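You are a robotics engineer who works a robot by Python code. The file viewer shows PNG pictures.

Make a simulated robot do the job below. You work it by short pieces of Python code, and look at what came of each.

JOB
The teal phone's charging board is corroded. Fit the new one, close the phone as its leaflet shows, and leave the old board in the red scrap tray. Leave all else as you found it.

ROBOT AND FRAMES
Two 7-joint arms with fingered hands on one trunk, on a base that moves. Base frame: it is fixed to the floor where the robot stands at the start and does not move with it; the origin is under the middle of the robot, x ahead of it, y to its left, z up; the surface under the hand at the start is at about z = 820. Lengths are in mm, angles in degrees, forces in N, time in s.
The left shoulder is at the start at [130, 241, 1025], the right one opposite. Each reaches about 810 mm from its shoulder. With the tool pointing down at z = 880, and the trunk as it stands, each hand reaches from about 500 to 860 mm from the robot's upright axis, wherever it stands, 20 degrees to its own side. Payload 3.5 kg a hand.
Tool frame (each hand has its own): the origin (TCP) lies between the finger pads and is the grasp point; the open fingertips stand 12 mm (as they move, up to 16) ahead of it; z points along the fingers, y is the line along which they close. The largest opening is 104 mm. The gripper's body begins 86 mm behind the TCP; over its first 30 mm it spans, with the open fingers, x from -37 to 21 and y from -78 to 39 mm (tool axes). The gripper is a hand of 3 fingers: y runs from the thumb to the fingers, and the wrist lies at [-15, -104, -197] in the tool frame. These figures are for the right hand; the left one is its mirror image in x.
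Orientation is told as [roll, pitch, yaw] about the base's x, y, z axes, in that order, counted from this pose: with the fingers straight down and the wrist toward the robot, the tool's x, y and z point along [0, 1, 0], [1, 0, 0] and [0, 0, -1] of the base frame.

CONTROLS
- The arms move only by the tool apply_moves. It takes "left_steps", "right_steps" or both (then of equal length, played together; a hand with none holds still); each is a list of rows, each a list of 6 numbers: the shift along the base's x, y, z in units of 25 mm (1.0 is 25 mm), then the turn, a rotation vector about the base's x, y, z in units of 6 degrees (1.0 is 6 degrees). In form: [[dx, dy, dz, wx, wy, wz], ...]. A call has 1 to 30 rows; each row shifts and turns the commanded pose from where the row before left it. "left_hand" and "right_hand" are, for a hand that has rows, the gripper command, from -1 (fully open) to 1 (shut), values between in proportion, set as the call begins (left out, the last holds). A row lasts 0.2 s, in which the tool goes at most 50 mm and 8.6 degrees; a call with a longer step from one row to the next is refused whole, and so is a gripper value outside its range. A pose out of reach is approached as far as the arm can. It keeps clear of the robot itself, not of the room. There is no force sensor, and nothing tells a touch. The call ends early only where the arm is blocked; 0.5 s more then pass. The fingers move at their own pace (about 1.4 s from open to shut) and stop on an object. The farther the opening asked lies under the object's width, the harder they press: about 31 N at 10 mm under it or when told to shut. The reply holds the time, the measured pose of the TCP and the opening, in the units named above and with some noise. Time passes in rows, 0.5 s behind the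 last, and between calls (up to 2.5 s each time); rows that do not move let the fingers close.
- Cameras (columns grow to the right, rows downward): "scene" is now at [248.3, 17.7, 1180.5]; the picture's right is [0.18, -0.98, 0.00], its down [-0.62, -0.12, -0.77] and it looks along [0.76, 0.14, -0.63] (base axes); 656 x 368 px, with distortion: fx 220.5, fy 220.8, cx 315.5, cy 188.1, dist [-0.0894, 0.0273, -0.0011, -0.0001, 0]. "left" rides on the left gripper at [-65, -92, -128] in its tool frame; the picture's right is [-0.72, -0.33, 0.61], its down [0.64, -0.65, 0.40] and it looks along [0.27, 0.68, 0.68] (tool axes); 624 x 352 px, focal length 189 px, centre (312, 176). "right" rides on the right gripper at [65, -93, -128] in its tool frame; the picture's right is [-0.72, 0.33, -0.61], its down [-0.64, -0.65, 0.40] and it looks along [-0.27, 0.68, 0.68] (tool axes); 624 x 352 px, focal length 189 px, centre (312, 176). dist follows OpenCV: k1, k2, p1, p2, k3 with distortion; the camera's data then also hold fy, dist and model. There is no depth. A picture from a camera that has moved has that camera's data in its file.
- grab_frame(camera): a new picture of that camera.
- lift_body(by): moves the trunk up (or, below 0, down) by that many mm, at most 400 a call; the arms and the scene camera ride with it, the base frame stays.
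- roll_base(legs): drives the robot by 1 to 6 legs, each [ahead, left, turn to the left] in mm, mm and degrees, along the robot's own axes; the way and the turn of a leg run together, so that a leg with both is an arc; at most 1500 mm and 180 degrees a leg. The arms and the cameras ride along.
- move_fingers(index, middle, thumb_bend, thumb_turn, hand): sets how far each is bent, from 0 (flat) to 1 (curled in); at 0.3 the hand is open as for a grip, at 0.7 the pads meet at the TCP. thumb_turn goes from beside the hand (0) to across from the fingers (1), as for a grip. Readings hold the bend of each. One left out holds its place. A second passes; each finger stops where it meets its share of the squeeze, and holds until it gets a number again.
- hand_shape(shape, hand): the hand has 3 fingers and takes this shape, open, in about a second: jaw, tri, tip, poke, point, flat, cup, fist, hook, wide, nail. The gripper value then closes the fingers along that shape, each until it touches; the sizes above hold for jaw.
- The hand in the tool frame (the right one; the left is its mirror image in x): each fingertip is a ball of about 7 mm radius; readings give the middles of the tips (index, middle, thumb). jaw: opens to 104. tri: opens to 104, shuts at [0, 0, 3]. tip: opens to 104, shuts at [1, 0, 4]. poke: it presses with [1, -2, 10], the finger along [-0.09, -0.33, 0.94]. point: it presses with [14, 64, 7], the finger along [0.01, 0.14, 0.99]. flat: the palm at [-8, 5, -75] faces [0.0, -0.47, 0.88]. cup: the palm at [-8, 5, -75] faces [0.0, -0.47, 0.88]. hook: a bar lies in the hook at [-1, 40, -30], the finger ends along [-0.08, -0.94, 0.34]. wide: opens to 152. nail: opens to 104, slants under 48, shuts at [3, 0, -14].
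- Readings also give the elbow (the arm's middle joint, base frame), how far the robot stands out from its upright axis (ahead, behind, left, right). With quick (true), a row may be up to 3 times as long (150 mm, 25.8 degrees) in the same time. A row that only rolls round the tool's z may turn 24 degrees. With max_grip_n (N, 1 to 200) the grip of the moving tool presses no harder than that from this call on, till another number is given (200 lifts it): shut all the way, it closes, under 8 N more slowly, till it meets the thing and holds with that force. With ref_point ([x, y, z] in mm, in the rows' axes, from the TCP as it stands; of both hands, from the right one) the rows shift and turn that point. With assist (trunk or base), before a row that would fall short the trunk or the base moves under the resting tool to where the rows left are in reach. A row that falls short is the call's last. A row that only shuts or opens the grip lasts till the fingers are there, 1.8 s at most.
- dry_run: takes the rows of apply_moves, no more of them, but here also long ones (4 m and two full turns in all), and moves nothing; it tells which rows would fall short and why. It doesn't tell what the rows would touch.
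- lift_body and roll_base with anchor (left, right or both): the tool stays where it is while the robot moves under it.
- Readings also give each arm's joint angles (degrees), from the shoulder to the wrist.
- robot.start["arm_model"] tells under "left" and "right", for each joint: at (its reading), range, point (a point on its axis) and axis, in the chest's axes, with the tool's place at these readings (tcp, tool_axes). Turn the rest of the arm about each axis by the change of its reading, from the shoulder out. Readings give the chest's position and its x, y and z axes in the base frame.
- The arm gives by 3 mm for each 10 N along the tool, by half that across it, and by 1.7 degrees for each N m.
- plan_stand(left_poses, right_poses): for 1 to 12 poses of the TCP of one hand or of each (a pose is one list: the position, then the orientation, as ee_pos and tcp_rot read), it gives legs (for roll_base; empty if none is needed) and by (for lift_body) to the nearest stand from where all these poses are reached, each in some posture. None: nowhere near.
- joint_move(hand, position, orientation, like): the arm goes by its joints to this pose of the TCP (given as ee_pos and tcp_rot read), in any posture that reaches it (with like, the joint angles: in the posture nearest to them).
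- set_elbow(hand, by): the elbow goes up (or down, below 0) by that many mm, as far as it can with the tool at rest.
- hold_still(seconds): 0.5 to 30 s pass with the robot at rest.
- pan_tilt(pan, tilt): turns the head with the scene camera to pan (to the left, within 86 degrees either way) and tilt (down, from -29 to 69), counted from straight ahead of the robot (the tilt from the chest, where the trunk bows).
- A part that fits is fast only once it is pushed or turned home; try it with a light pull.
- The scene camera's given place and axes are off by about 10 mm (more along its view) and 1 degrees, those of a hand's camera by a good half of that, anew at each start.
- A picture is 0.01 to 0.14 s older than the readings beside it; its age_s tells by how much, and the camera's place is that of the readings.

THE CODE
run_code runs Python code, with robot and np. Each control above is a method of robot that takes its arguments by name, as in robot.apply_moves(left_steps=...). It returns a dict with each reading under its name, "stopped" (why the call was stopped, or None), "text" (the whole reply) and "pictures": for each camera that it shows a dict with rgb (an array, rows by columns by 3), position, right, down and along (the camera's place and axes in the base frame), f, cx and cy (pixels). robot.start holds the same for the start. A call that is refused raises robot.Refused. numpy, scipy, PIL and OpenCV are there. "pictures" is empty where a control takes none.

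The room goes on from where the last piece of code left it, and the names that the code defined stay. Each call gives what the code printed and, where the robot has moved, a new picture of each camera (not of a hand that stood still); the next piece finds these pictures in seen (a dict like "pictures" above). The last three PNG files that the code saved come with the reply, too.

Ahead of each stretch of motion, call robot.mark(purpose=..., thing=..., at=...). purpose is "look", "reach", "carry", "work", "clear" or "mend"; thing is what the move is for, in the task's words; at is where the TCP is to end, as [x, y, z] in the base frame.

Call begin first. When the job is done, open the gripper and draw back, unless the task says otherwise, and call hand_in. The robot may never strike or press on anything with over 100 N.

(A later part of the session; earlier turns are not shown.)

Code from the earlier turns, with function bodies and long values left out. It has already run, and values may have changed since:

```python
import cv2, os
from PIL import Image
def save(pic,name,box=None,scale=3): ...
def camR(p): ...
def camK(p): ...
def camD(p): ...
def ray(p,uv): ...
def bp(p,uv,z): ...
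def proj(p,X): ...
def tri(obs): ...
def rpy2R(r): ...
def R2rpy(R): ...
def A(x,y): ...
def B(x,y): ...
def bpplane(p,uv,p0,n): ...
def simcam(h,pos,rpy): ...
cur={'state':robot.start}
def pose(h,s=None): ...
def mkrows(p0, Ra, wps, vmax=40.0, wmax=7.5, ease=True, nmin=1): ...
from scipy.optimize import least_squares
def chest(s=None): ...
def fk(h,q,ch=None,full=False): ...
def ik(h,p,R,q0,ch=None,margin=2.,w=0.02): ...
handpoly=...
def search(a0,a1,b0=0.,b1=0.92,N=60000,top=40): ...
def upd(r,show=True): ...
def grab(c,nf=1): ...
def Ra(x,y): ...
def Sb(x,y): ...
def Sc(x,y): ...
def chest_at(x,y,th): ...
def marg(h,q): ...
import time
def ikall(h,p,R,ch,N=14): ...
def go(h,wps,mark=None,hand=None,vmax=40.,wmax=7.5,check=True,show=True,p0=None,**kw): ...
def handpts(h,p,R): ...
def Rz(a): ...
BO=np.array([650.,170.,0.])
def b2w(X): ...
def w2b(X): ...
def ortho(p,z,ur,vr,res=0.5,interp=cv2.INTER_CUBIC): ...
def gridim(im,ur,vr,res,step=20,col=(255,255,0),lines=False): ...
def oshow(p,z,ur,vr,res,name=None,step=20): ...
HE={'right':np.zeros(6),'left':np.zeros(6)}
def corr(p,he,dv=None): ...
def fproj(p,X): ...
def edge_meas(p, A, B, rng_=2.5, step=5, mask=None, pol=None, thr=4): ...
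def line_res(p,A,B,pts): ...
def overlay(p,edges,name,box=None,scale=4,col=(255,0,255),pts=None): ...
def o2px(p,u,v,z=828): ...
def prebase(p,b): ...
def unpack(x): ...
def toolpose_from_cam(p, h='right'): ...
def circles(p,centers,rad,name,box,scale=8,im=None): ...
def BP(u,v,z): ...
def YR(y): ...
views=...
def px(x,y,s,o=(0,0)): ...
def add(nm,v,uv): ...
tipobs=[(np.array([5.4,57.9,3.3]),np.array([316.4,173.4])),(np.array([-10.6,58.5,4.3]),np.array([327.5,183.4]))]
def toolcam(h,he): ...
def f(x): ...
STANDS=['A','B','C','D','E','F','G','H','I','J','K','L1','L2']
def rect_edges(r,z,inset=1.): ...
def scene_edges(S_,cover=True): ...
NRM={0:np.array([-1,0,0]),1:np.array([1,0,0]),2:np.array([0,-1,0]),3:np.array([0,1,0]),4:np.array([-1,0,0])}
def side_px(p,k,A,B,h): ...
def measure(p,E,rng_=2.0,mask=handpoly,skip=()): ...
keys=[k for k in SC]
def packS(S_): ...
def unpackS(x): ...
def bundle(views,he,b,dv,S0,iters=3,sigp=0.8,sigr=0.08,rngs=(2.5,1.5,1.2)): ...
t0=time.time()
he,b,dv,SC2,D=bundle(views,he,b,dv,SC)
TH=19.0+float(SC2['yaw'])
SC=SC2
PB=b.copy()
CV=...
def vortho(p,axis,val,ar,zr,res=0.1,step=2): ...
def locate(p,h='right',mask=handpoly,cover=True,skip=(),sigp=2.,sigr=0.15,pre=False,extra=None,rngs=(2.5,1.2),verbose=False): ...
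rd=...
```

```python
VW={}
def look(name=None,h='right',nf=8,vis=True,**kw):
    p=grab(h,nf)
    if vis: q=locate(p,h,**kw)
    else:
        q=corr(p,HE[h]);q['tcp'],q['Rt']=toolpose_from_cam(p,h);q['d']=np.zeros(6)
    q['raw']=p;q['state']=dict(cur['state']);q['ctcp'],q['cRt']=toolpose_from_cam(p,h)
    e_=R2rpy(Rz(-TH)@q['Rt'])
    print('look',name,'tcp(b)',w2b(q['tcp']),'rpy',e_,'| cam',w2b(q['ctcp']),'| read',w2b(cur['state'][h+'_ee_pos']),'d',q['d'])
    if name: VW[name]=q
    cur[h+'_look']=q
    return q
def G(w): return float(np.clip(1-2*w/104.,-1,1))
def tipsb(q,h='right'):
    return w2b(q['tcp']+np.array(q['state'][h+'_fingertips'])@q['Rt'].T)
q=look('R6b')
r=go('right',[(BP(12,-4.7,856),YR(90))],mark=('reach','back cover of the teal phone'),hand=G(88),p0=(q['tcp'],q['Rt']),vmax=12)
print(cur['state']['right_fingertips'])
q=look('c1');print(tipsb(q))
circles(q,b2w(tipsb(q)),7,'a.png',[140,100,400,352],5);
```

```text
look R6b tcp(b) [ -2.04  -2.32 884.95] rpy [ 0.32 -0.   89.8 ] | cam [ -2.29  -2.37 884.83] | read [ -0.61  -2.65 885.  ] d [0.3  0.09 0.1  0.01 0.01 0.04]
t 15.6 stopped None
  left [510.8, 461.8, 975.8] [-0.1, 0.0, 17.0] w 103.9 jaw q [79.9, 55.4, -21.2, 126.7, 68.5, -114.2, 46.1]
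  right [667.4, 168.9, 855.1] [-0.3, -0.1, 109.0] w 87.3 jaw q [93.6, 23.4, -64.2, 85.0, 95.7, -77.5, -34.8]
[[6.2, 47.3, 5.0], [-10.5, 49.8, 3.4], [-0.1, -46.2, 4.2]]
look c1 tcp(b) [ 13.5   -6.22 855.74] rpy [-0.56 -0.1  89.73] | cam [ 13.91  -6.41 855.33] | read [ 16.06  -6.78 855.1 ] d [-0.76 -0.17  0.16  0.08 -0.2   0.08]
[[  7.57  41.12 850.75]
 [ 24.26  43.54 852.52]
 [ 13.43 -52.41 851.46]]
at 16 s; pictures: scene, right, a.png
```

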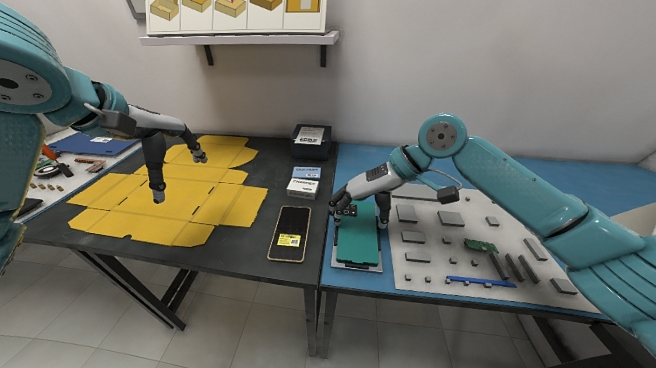

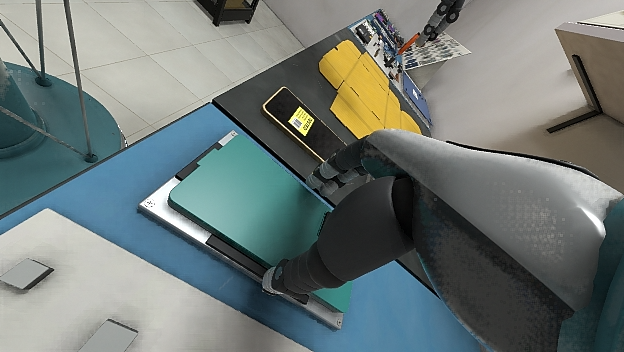

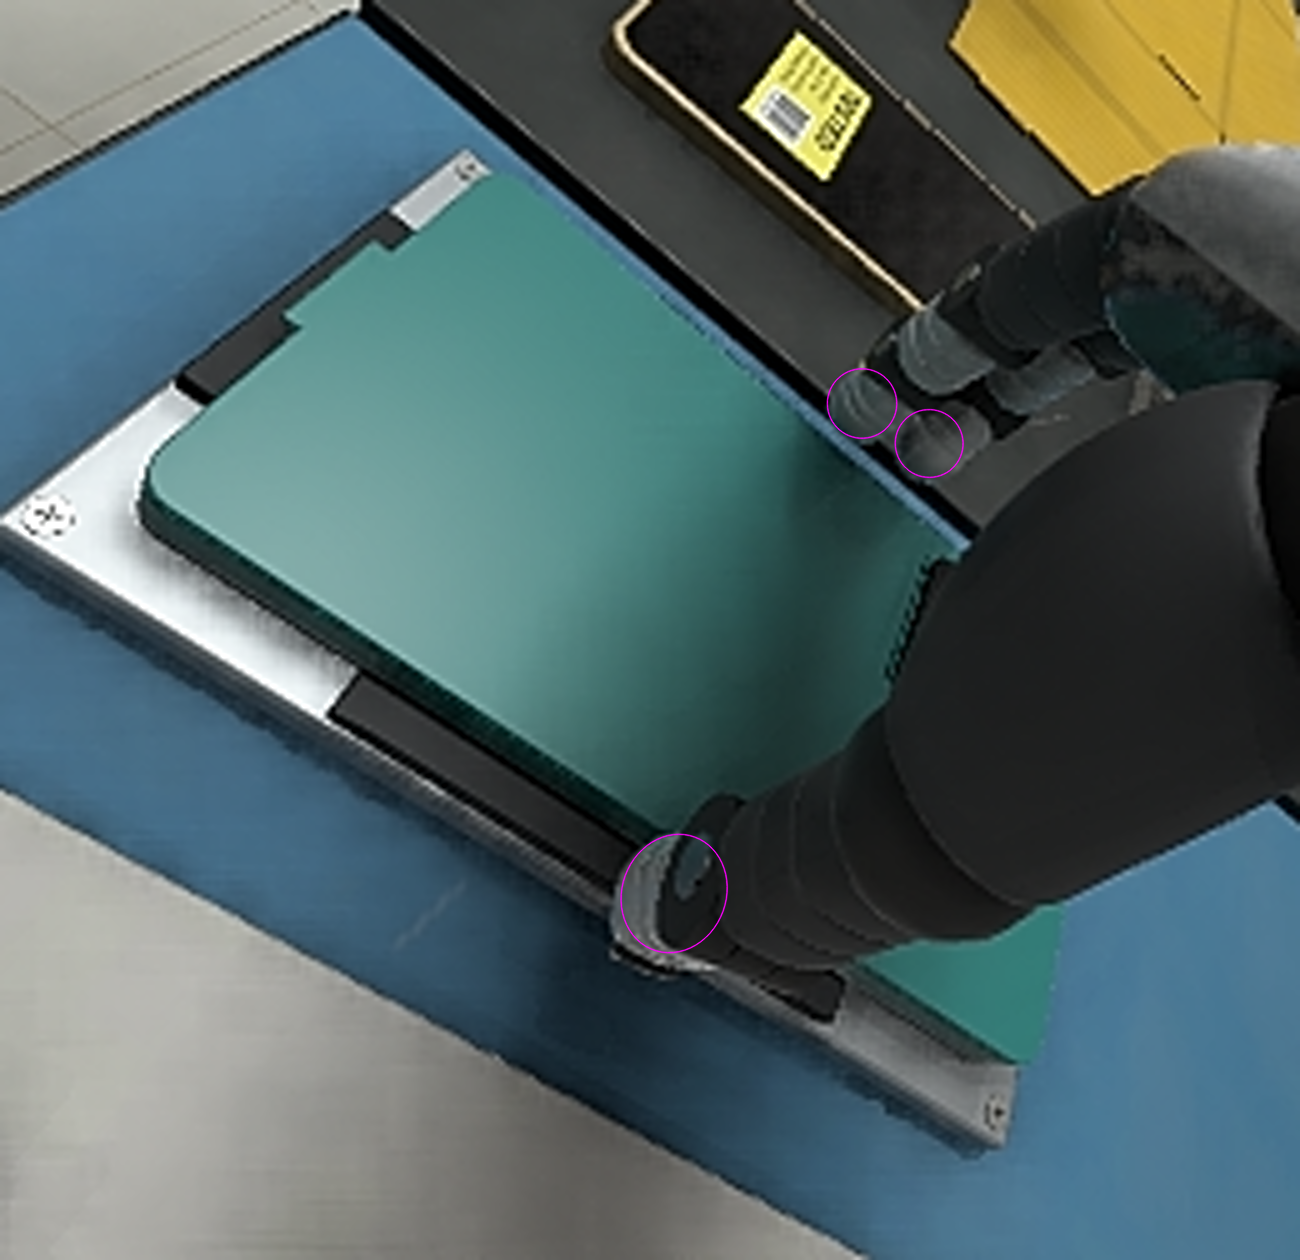

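```python
q=look('c1b')
p0=(q['tcp'],q['Rt'])
rows=mkrows(*p0,[(BP(12,-4.9,853),YR(90))],vmax=1.5,ease=False)+mkrows(BP(12,-4.9,853),YR(90),[(BP(12,-4.9,845.8),YR(90))],vmax=3,ease=False)
print(len(rows))
robot.mark(purpose='reach',thing='back cover of the teal phone',at=BP(12,-4.9,845.8).tolist())
r=upd(robot.apply_moves(right_steps=rows,right_hand=G(97)))
print(cur['state']['right_fingertips'])
q=look('c2');print(tipsb(q))
circles(q,b2w(tipsb(q)),7,'a.png',[140,100,400,352],5);
```

```text
look c1b tcp(b) [ 13.51  -6.22 855.76] rpy [-0.56 -0.1  89.73] | cam [ 13.91  -6.41 855.33] | read [ 16.06  -6.78 855.1 ] d [-0.74 -0.18  0.18  0.09 -0.19  0.08]
6
t 17.1 stopped None
  left [510.8, 461.6, 975.9] [-0.1, 0.0, 17.0] w 103.9 jaw q [79.9, 55.4, -21.2, 126.7, 68.5, -114.2, 46.1]
  right [664.2, 169.2, 845.3] [0.2, -0.1, 109.5] w 93.9 jaw q [92.6, 23.0, -64.6, 84.9, 95.4, -77.2, -35.4]
[[5.7, 55.2, 4.0], [-11.2, 54.1, 4.0], [-1.0, -56.2, 1.6]]
look c2 tcp(b) [ 11.23  -3.85 846.34] rpy [ 0.01 -0.12 90.28] | cam [ 13.09  -3.53 846.99] | read [ 13.14  -5.44 845.3 ] d [-1.7  -1.   -0.73  0.04 -0.02 -0.01]
[[  5.26  51.33 842.46]
 [ 22.17  50.31 842.45]
 [ 12.51 -60.04 844.62]]
at 17 s; pictures: scene, right, a.png
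```

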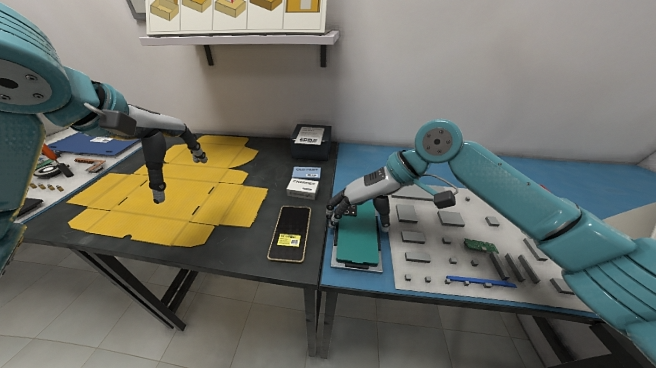

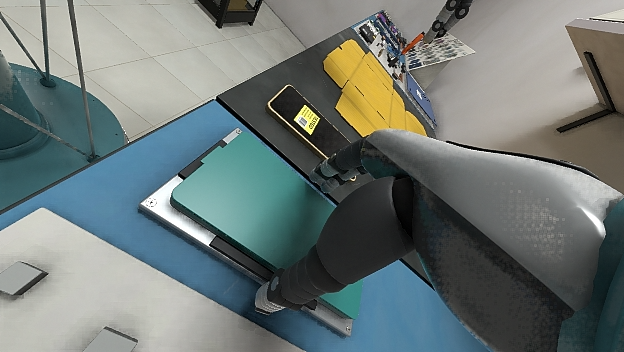

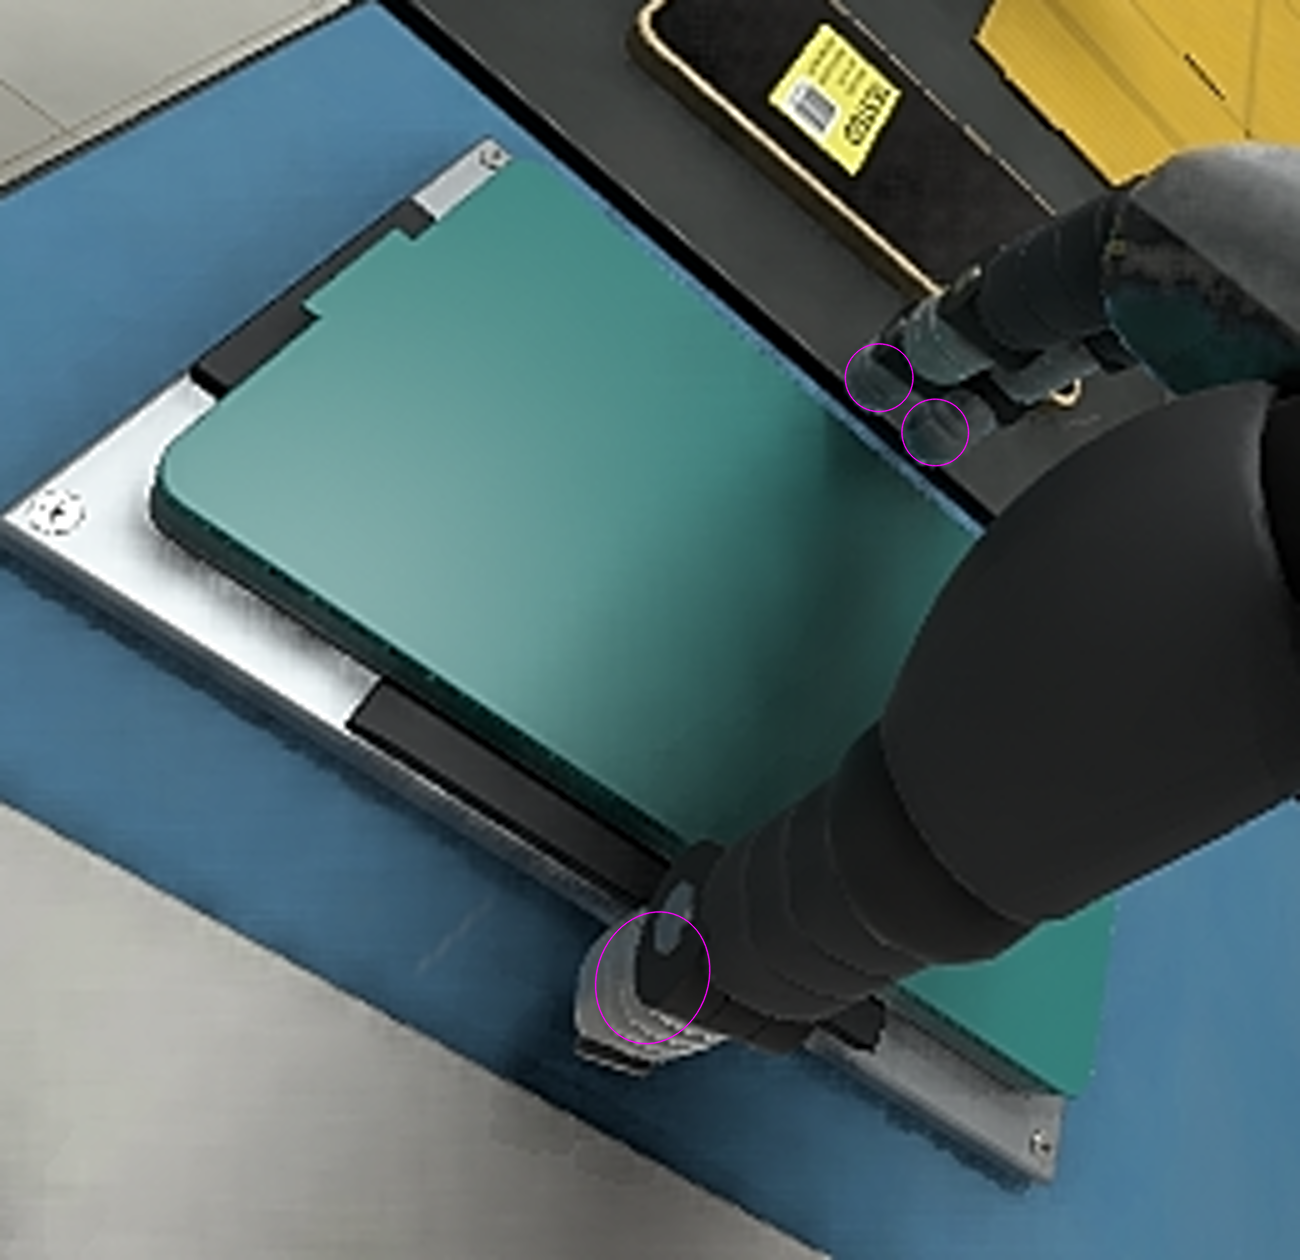

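```python
for nm in ['R6b','c1','c2']:
    q=locate(VW[nm]['raw'],verbose=True,sigp=3,sigr=0.3);print(nm,w2b(q['tcp']),q['d'])
q=look('c2b')
r=robot.grab_frame(camera='right');print({k:v for k,v in r['pictures']['right'].items() if k!='rgb'})
overlay(q,list(scene_edges(SC).values()),'a.png',(0,100,400,352),4);
```

```text
{('mat', 3): (0.03, 44), ('cover', 1): (0.02, 5), ('cover', 2): (-0.05, 24), ('cover', 3): (-0.16, 18), ('cover', 0): (0.03, 5), ('cover', 4): (-0.06, 3), ('E', 3): (0.02, 4), ('L1', 0): (0.05, 3), ('L1', 2): (-0.01, 2)}
R6b [ -1.97  -2.35 885.01] [0.49 0.04 0.16 0.03 0.06 0.04]
{('mat', 3): (0.08, 53), ('plate', 2): (-1.18, 37), ('cover', 1): (-0.07, 4), ('cover', 2): (-0.13, 28), ('cover', 3): (-0.42, 21), ('cover', 0): (0.06, 5), ('cover', 4): (-0.17, 3), ('E', 0): (0.43, 6), ('E', 1): (-0.18, 3), ('E', 3): (0.08, 5), ('L1', 0): (0.15, 4), ('L1', 1): (-0.2, 4), ('L1', 2): (-0.11, 3)}
c1 [ 13.38  -6.16 855.66] [-1.24 -0.05  0.09  0.03 -0.37  0.09]
{('mat', 3): (0.04, 54), ('plate', 2): (-1.34, 40), ('cover', 1): (-0.02, 6), ('cover', 2): (-0.05, 31), ('cover', 3): (-0.42, 9), ('cover', 0): (0.39, 6), ('cover', 4): (-0.08, 3), ('E', 0): (-0.1, 4), ('E', 3): (0.02, 6)}
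c2 [ 11.33  -3.83 846.19] [-1.67 -1.06 -0.98  0.09 -0.07  0.03]
look c2b tcp(b) [ 11.23  -3.85 846.34] rpy [ 0.01 -0.12 90.28] | cam [ 13.09  -3.53 846.99] | read [ 13.14  -5.44 845.3 ] d [-1.7  -1.01 -0.73  0.04 -0.01 -0.01]
{'position': array([634. ,  61.3, 975.2]), 'right': array([0.57, 0.55, 0.61]), 'down': array([ 0.82, -0.4 , -0.41]), 'along': array([ 0.02,  0.74, -0.68]), 'f': 188.6, 'cx': 312.0, 'cy': 176.0, 'age_s': 0.048}
at 17 s; pictures: a.png
```

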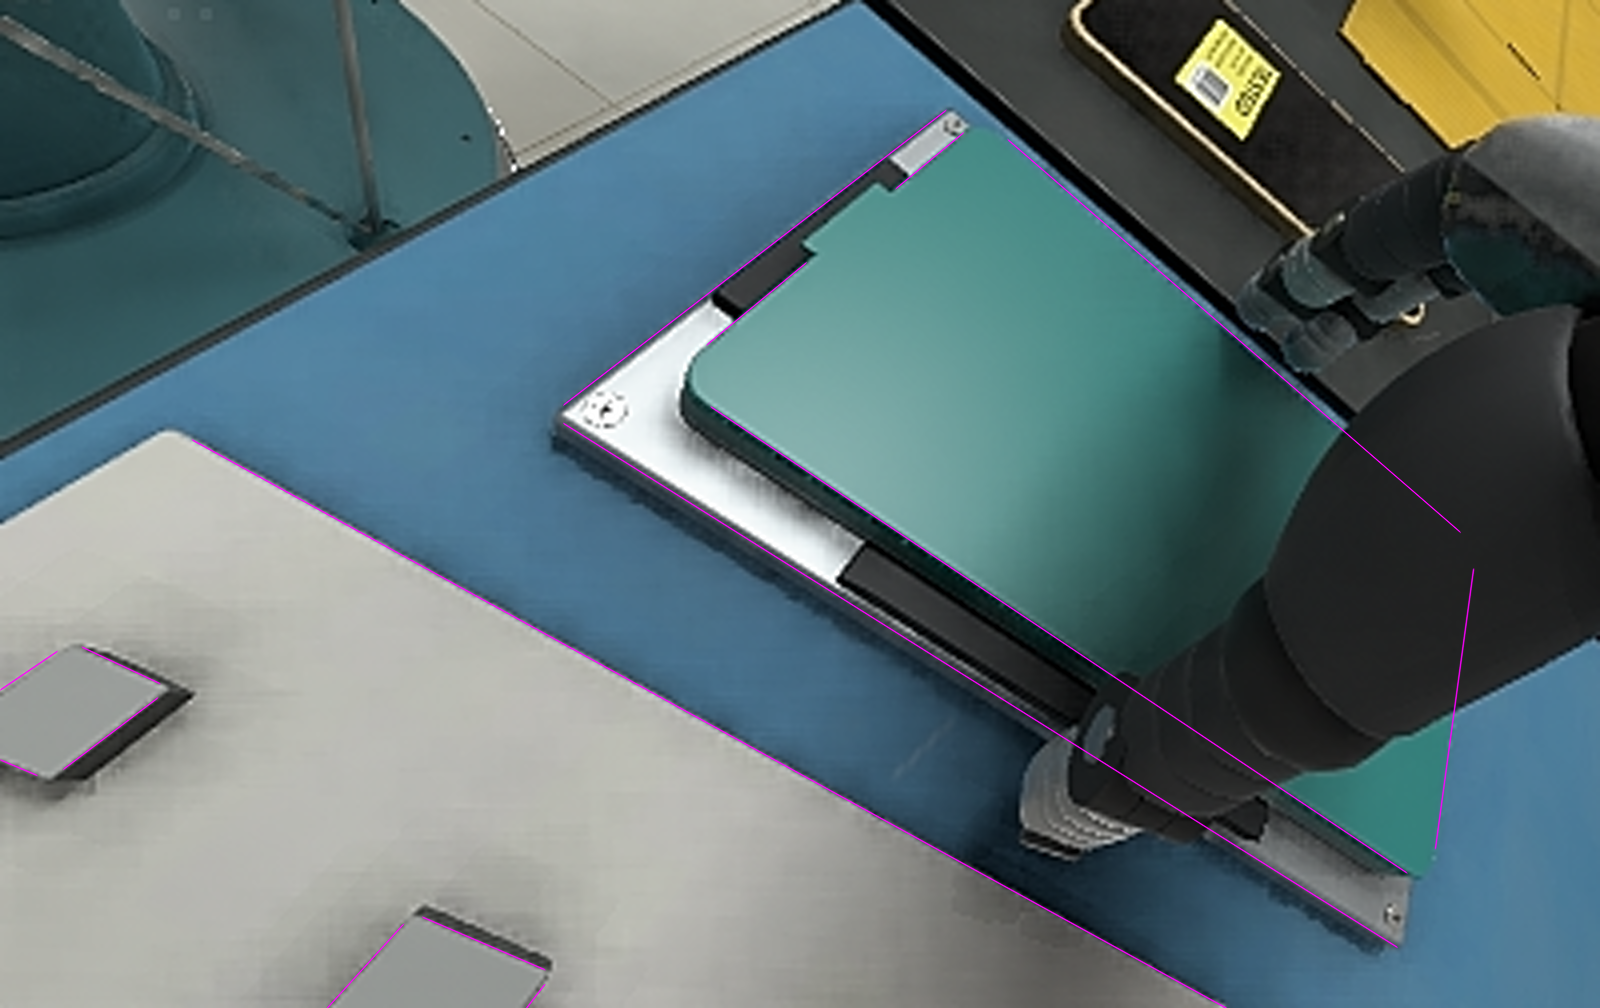

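```python
def rel(h,dbs,hand=None,show=True,**kw):
    # rows given as bench-frame shifts in mm (optionally + rotvec in deg, bench axes)
    rows=[]
    for d in dbs:
        d=np.array(list(d)+[0]*(6-len(d)),float)
        rows.append([float(x) for x in np.concatenate([Rz(TH)@d[:3]/25,Rz(TH)@d[3:]/6])])
    a={h+'_steps':rows}
    if hand is not None: a[h+'_hand']=hand
    r=upd(robot.apply_moves(**a,**kw),False)
    if show:
        s=cur['state'];print('t',s['time_s'],'stop',r['stopped'],w2b(s[h+'_ee_pos']),s[h+'_tcp_rot'],'w',s[h+'_width'],s[h+'_fingertips'])
    return r
robot.mark(purpose='reach',thing='back cover of the teal phone',at=BP(11.5,-4.6,845.2).tolist())
rel('right',[(0.3,-0.7,-1.2)])
rel('right',[(0,0,0)],hand=G(62))
q=look('c3',skip=('plate',));print(tipsb(q))
circles(q,b2w(tipsb(q)),7,'a.png',[140,100,400,352],5);
```

```text
t 17.6 stop None [ 14.08  -6.08 846.2 ] [0.2, -0.1, 109.5] w 94.0 [[5.7, 55.2, 4.0], [-11.2, 54.1, 4.0], [-1.0, -56.2, 1.6]]
t 18.9 stop None [ 14.02  -5.64 850.8 ] [0.0, -0.4, 109.5] w 53.9 [[6.3, 36.5, 4.4], [-10.9, 40.6, 3.8], [-0.1, -31.7, 2.7]]
look c3 tcp(b) [ 12.57  -0.21 851.34] rpy [ 0.02 -0.53 90.37] | cam [ 12.45   0.58 850.52] | read [ 14.02  -5.64 850.8 ] d [ 0.36 -0.74  0.8   0.   -0.04  0.04]
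[[  6.03  36.28 847.28]
 [ 23.2   40.49 847.92]
 [ 12.87 -31.89 848.35]]
at 19 s; pictures: scene, right, a.png
```

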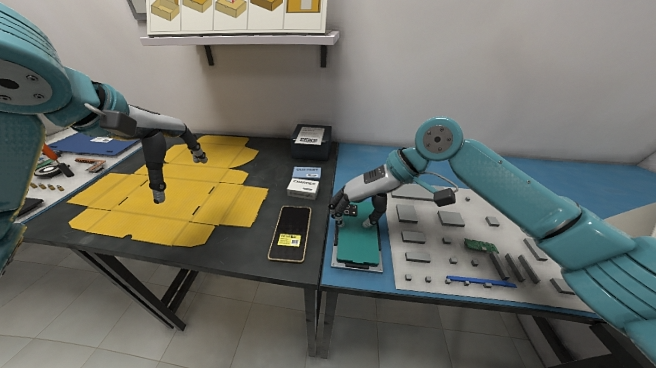

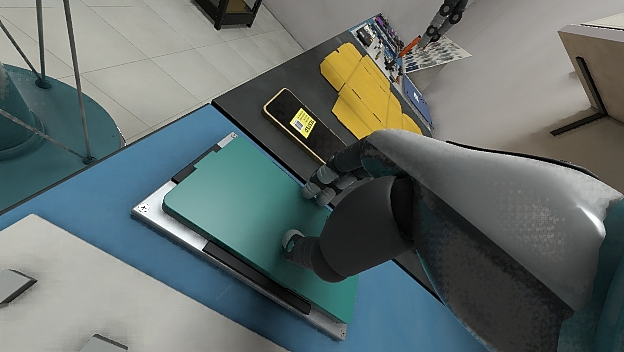

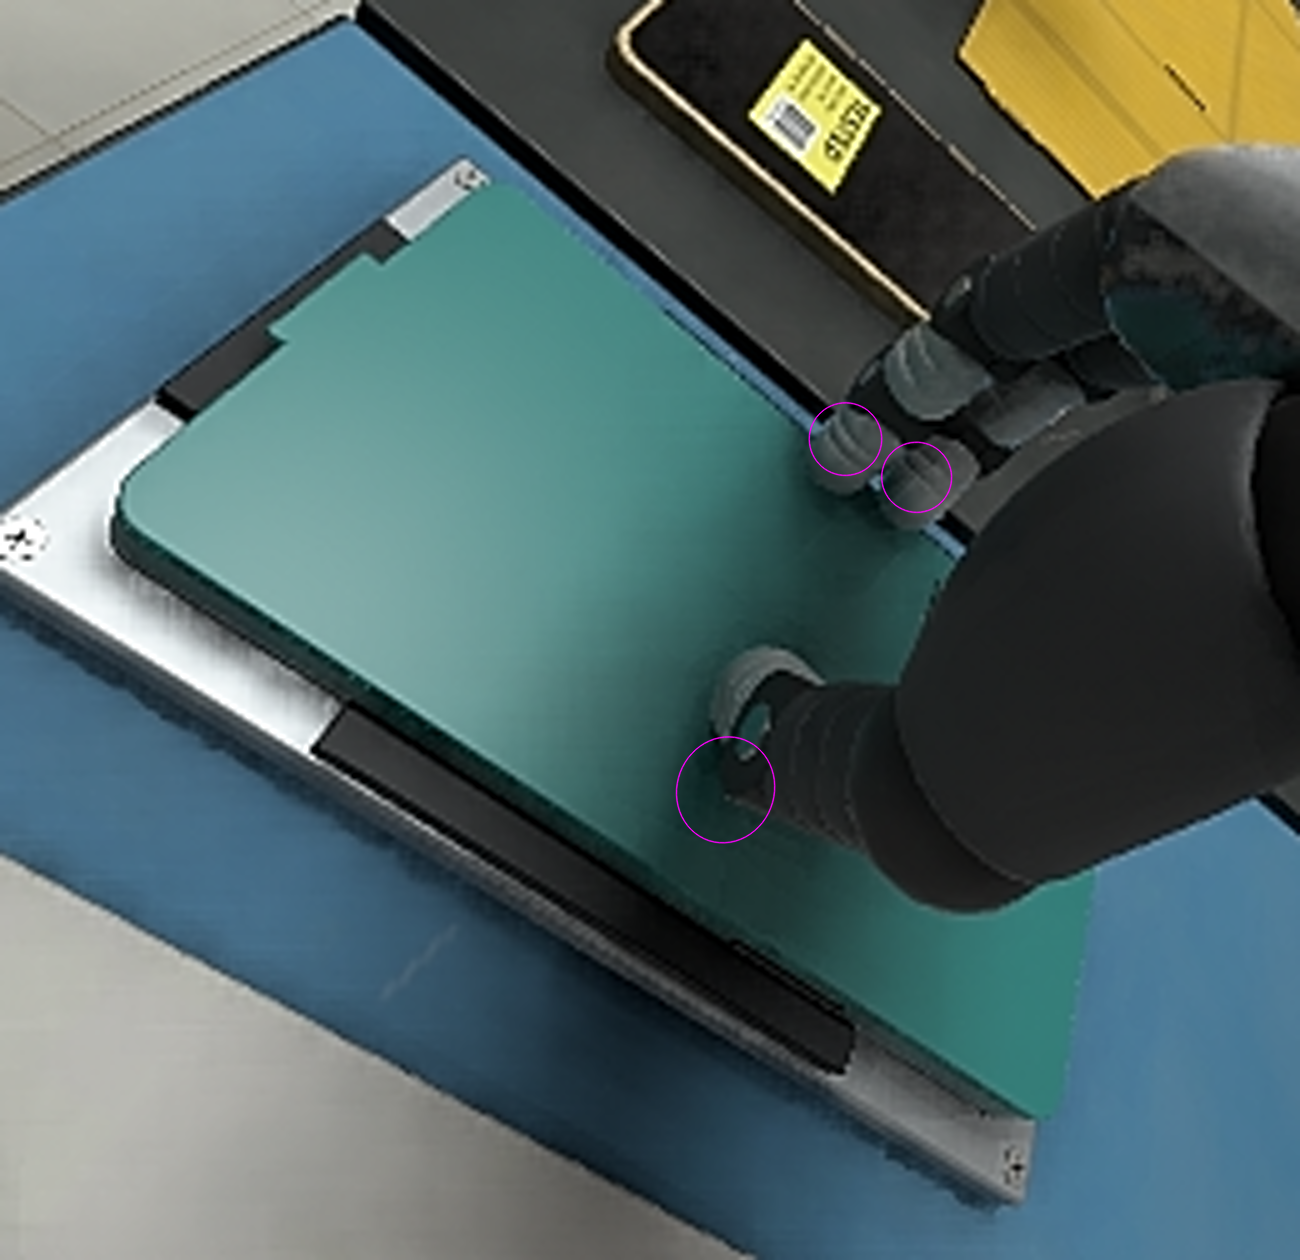

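```python
def still(t=0.5,h='right'):
    r=upd(robot.hold_still(seconds=t),False);s=cur['state']
    print('t',s['time_s'],w2b(s[h+'_ee_pos']),s[h+'_tcp_rot'],'w',s[h+'_width'],s[h+'_fingertips'],s[h+'_bend'])
    return r
still();
q=look('c3b',skip=('plate',));print(tipsb(q))
circles(q,b2w(tipsb(q)),7,'a.png',[240,120,380,300],7);
print(cur['state']['right_joint angles'],w2b(fk('right',cur['state']['right_joint angles'])[0]),cur['state']['chest position'],cur['state']['robot x, y, heading'])
```

```text
t 19.5 [ 13.35  -2.12 852.1 ] [0.0, -0.4, 109.5] w 52.2 [[6.3, 36.5, 4.4], [-11.2, 40.3, 4.4], [1.2, -22.3, 2.1]] [0.47, 0.44, 0.56, 1.0]
look c3b tcp(b) [ 11.63  -2.04 852.82] rpy [ 0.04 -0.34 90.25] | cam [ 13.09  -1.78 853.86] | read [ 13.35  -2.12 852.1 ] d [-1.16 -0.59 -0.9  -0.07  0.03  0.04]
[[  5.17  34.45 848.64]
 [ 22.65  38.33 848.65]
 [ 10.53 -24.34 850.59]]
[93.0, 22.8, -64.3, 84.6, 95.7, -77.4, -35.3] [ 14.43  -2.45 850.95] [225.1, 61.6, 1035.2] [121.1, 28.8, 17.0]
at 20 s; pictures: scene, right, a.png
```

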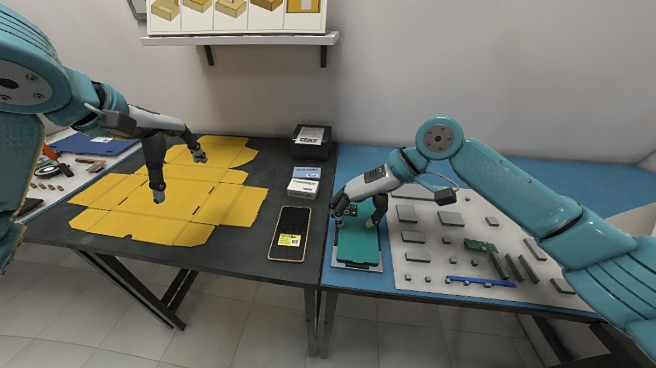

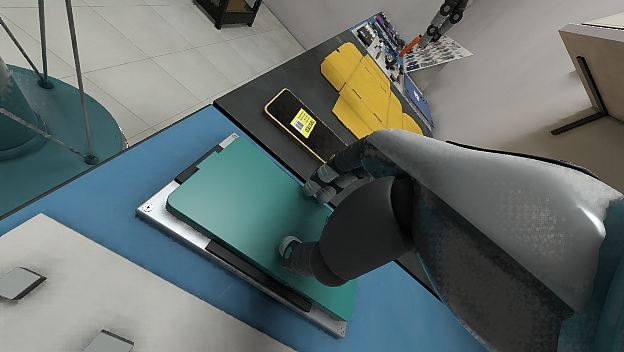

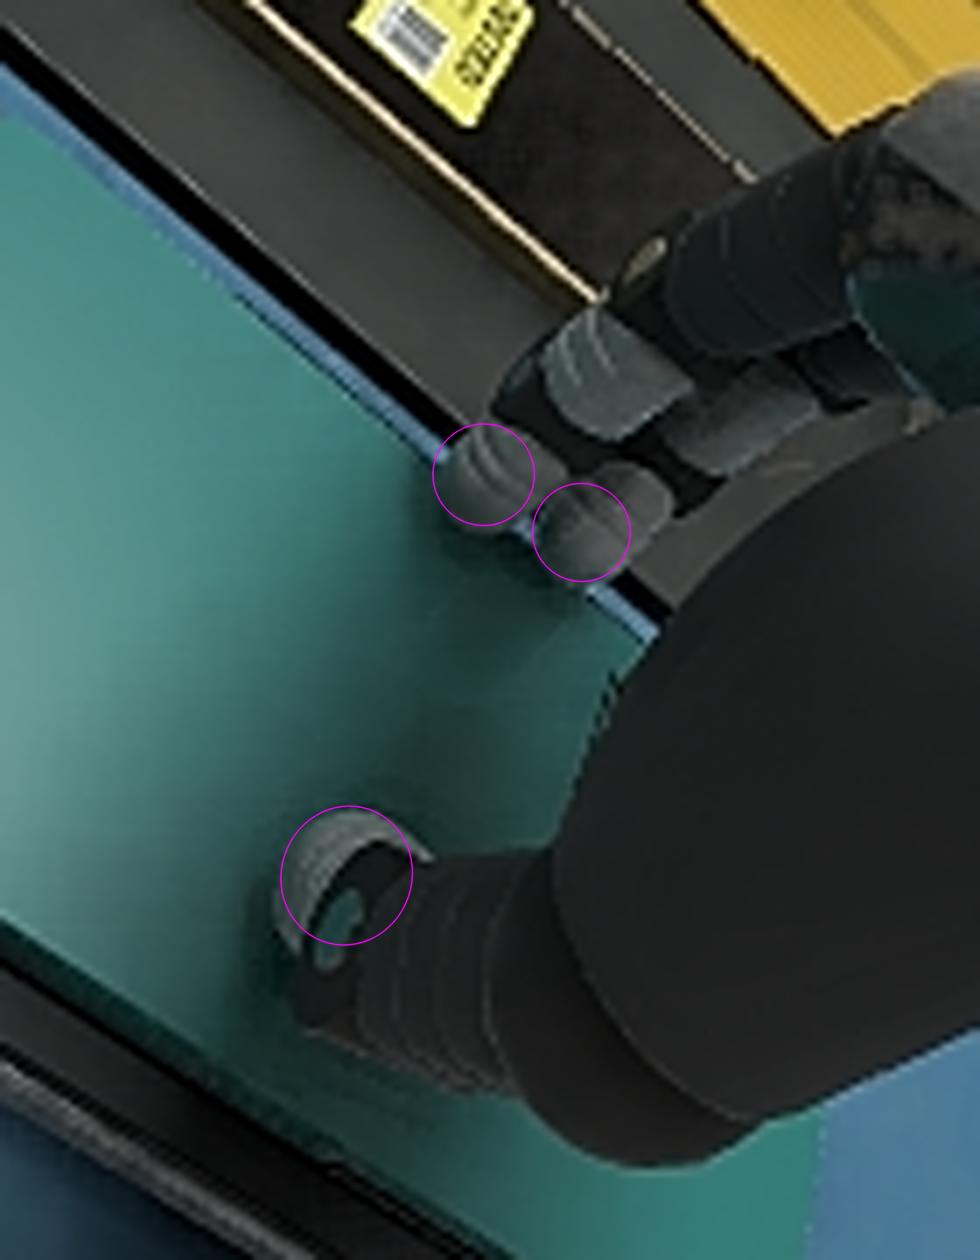

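```python
robot.mark(purpose='mend',thing='back cover of the teal phone',at=BP(-53,-4.7,852).tolist())
rel('right',[(0,0,7),(0,0,6)])
rel('right',[(-12,0,0),(-20,0,0),(-20,0,-1),(-12.5,0,-3)],hand=G(98))
for i in range(3):
    q=look('c4',skip=('plate',),nf=3);still()
q=look('c4',skip=('plate',));print(tipsb(q))
circles(q,b2w(tipsb(q)),7,'a.png',[140,100,400,352],5);
```

```text
t 20.4 stop None [ 13.27  -5.06 857.6 ] [0.2, 0.0, 109.5] w 67.7 [[5.3, 38.7, 4.3], [-10.4, 40.9, 3.7], [-0.4, -42.6, 3.6]]
t 21.9 stop None [-48.91  -7.81 852.4 ] [0.2, 0.0, 109.4] w 96.5 [[5.9, 51.3, 4.9], [-11.7, 56.2, 4.1], [0.3, -57.0, 2.7]]
look c4 tcp(b) [-51.1   -5.57 853.28] rpy [ 0.17 -0.1  90.3 ] | cam [-50.9   -6.25 852.89] | read [-48.91  -7.81 852.4 ] d [-0.33  0.58  0.41 -0.    0.04  0.01]
t 22.4 [-48.91  -7.81 852.3 ] [0.2, 0.0, 109.4] w 96.5 [[5.9, 51.3, 4.9], [-11.7, 56.2, 4.1], [0.3, -57.0, 2.7]] [0.34, 0.32, 0.34, 0.98]
look c4 tcp(b) [-51.12  -5.55 852.8 ] rpy [ 0.17 -0.13 90.34] | cam [-50.78  -6.28 852.78] | read [-48.91  -7.81 852.3 ] d [-0.46  0.5  -0.01  0.03  0.03  0.03]
t 22.9 [-48.91  -7.81 852.4 ] [0.2, 0.0, 109.4] w 96.5 [[5.9, 51.3, 4.9], [-11.7, 56.2, 4.1], [0.3, -57.0, 2.7]] [0.34, 0.32, 0.34, 0.98]
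look c4 tcp(b) [-51.07  -5.49 852.81] rpy [ 0.16 -0.12 90.34] | cam [-50.77  -6.28 852.79] | read [-48.91  -7.81 852.4 ] d [-0.48  0.59 -0.    0.02  0.02  0.02]
t 23.4 [-48.91  -7.81 852.4 ] [0.2, 0.0, 109.4] w 96.5 [[5.9, 51.3, 4.9], [-11.7, 56.2, 4.1], [0.3, -57.0, 2.7]] [0.34, 0.32, 0.34, 0.98]
look c4 tcp(b) [-51.11  -5.48 852.86] rpy [ 0.16 -0.13 90.35] | cam [-50.77  -6.26 852.8 ] | read [-48.91  -7.81 852.4 ] d [-0.49  0.56  0.03  0.02  0.02  0.03]
[[-57.34  45.79 848.09]
 [-39.77  50.8  848.85]
 [-51.07 -62.47 850.03]]
at 23 s; pictures: scene, right, a.png
```

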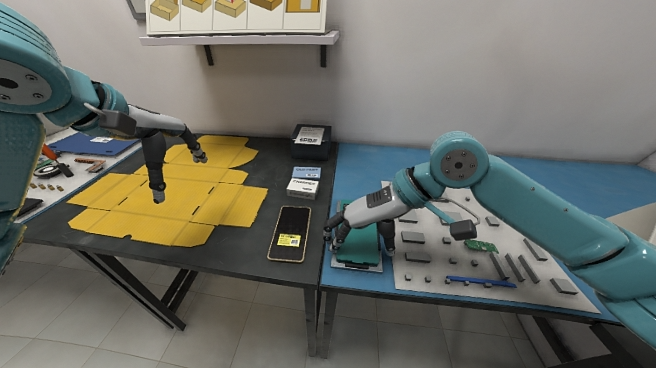

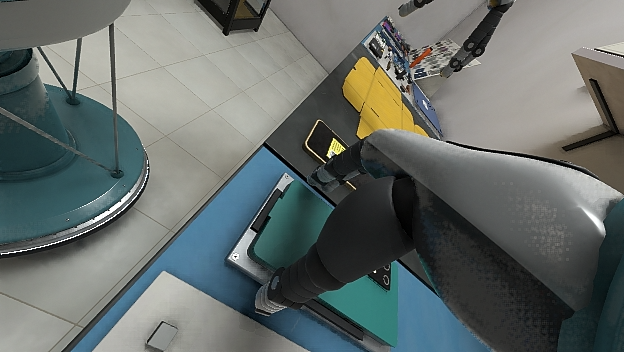

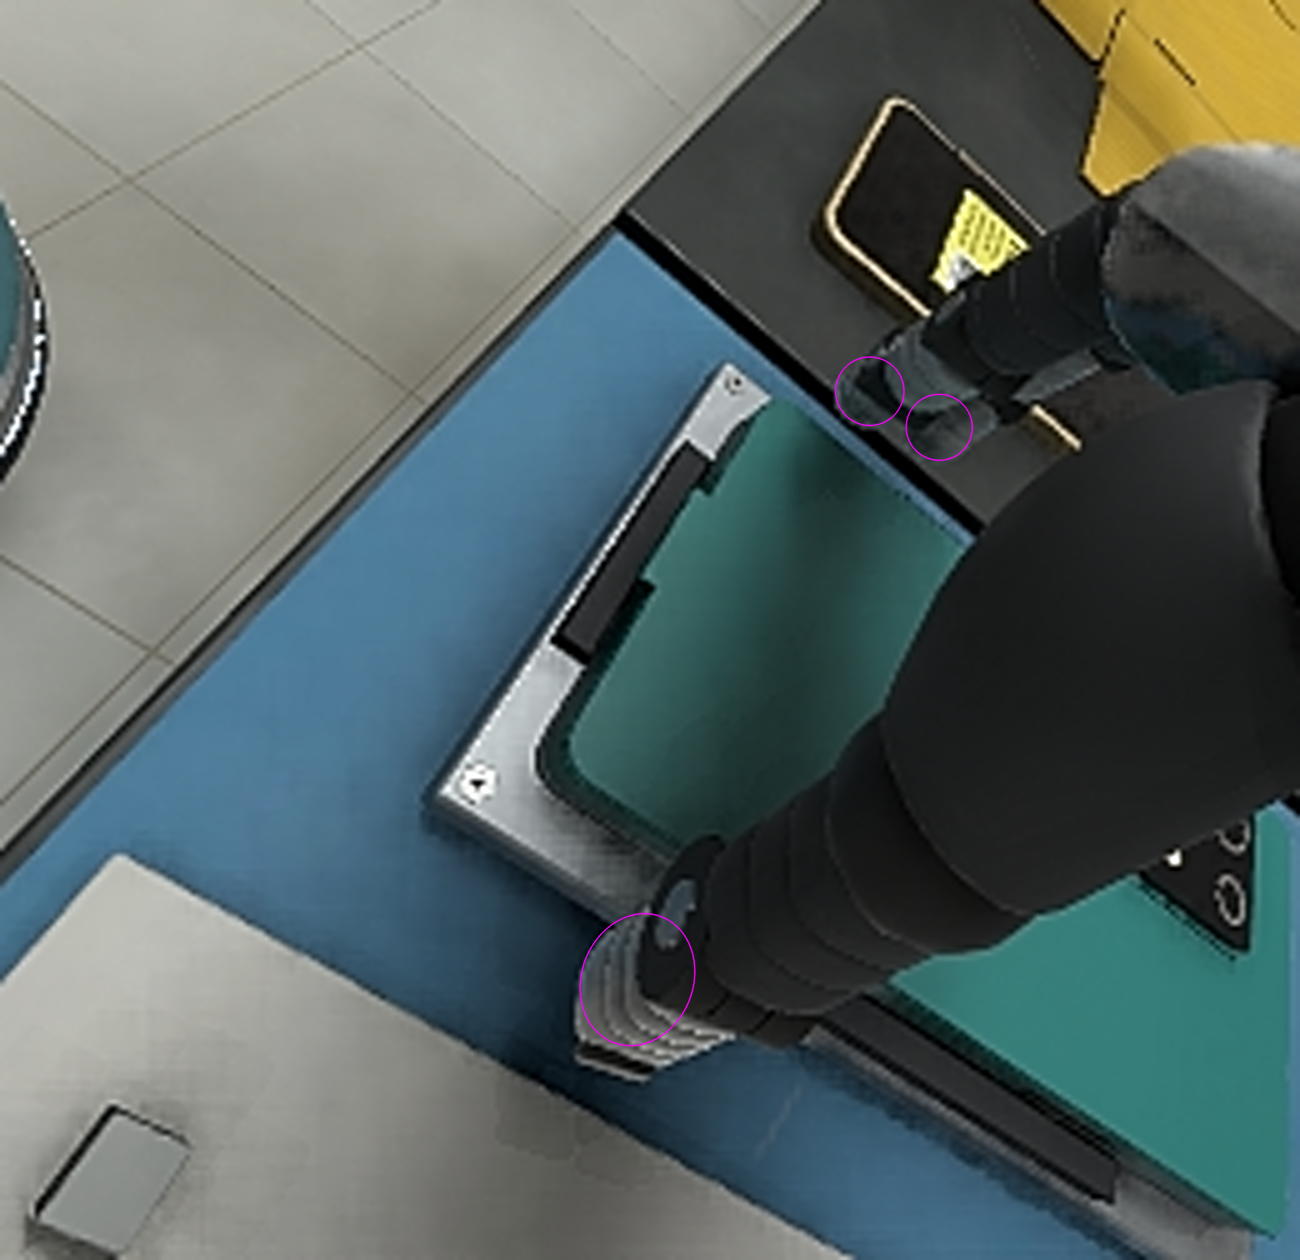

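```python
robot.mark(purpose='reach',thing='back cover of the teal phone',at=BP(-52,-4.7,844).tolist())
rel('right',[(-0.8,0.5,-4),(-0.4,0.3,-3.5),(0,0,-1.5)])
q=look('c5',skip=('plate',));print(tipsb(q))
```

```text
t 24.3 stop None [-52.99  -5.54 844.5 ] [0.2, 0.0, 109.4] w 96.5 [[5.9, 51.3, 4.9], [-11.7, 56.2, 4.1], [0.3, -57.0, 2.7]]
look c5 tcp(b) [-54.08  -4.35 845.57] rpy [ 0.33 -0.08 90.23] | cam [-53.8   -3.56 846.16] | read [-52.99  -5.54 844.5 ] d [ 0.15 -0.75 -0.49 -0.04  0.09 -0.02]
[[-60.22  46.93 840.77]
 [-42.63  51.9  841.47]
 [-54.17 -61.35 842.8 ]]
at 24 s; pictures: scene, right
```

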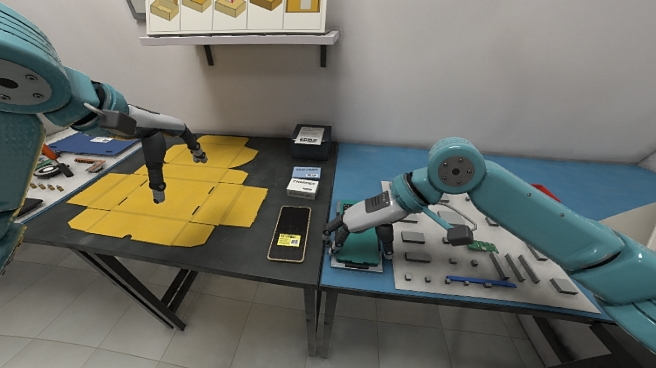

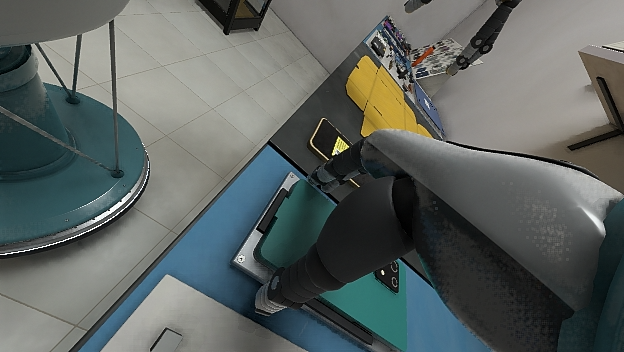

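```python
rel('right',[(0.5,0,-2.0)])
q=look('c6',skip=('plate',));print(tipsb(q))
```

```text
t 24.9 stop None [-51.14  -4.49 842.6 ] [0.2, 0.0, 109.4] w 96.5 [[5.9, 51.3, 4.9], [-11.7, 56.2, 4.1], [0.3, -57.0, 2.7]]
look c6 tcp(b) [-52.72  -4.27 844.19] rpy [ 0.29 -0.1  90.26] | cam [-52.36  -4.31 843.22] | read [-51.14  -4.49 842.6 ] d [-0.21 -0.03  1.04 -0.02  0.11 -0.05]
[[-58.88  47.01 839.41]
 [-41.29  51.99 840.12]
 [-52.78 -61.27 841.39]]
at 25 s; pictures: scene
```

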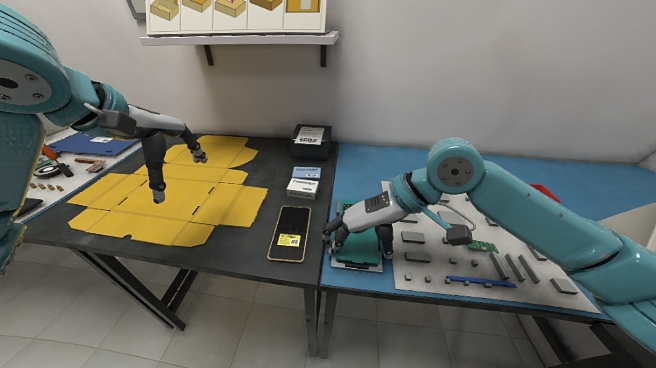

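```python
robot.mark(purpose='reach',thing='back cover of the teal phone',at=BP(-52.7,-4.3,844).tolist())
rel('right',[(0,0,0)],hand=G(60),max_grip_n=14)
still()
q=look('c7',skip=('plate',));print(tipsb(q))
circles(q,b2w(tipsb(q)),7,'a.png',[200,120,420,352],6);
```

```text
t 26.2 stop None [-51.14  -4.49 842.3 ] [0.2, 0.0, 109.5] w 79.8 [[6.1, 46.5, 4.8], [-11.0, 47.0, 4.3], [-0.7, -43.0, 3.9]]
t 26.7 [-51.26  -4.24 842.4 ] [0.2, 0.0, 109.5] w 79.8 [[6.1, 46.5, 4.8], [-12.0, 46.1, 3.5], [0.9, -43.7, 4.2]] [0.39, 0.4, 0.41, 0.99]
look c7 tcp(b) [-52.76  -4.11 844.07] rpy [ 0.33 -0.1  90.28] | cam [-52.49  -4.11 843.01] | read [-51.26  -4.24 842.4 ] d [-0.15  0.02  1.17 -0.03  0.13 -0.1 ]
[[-59.12  42.37 839.39]
 [-41.01  42.06 840.59]
 [-53.47 -47.8  839.8 ]]
at 27 s; pictures: scene, right, a.png
```

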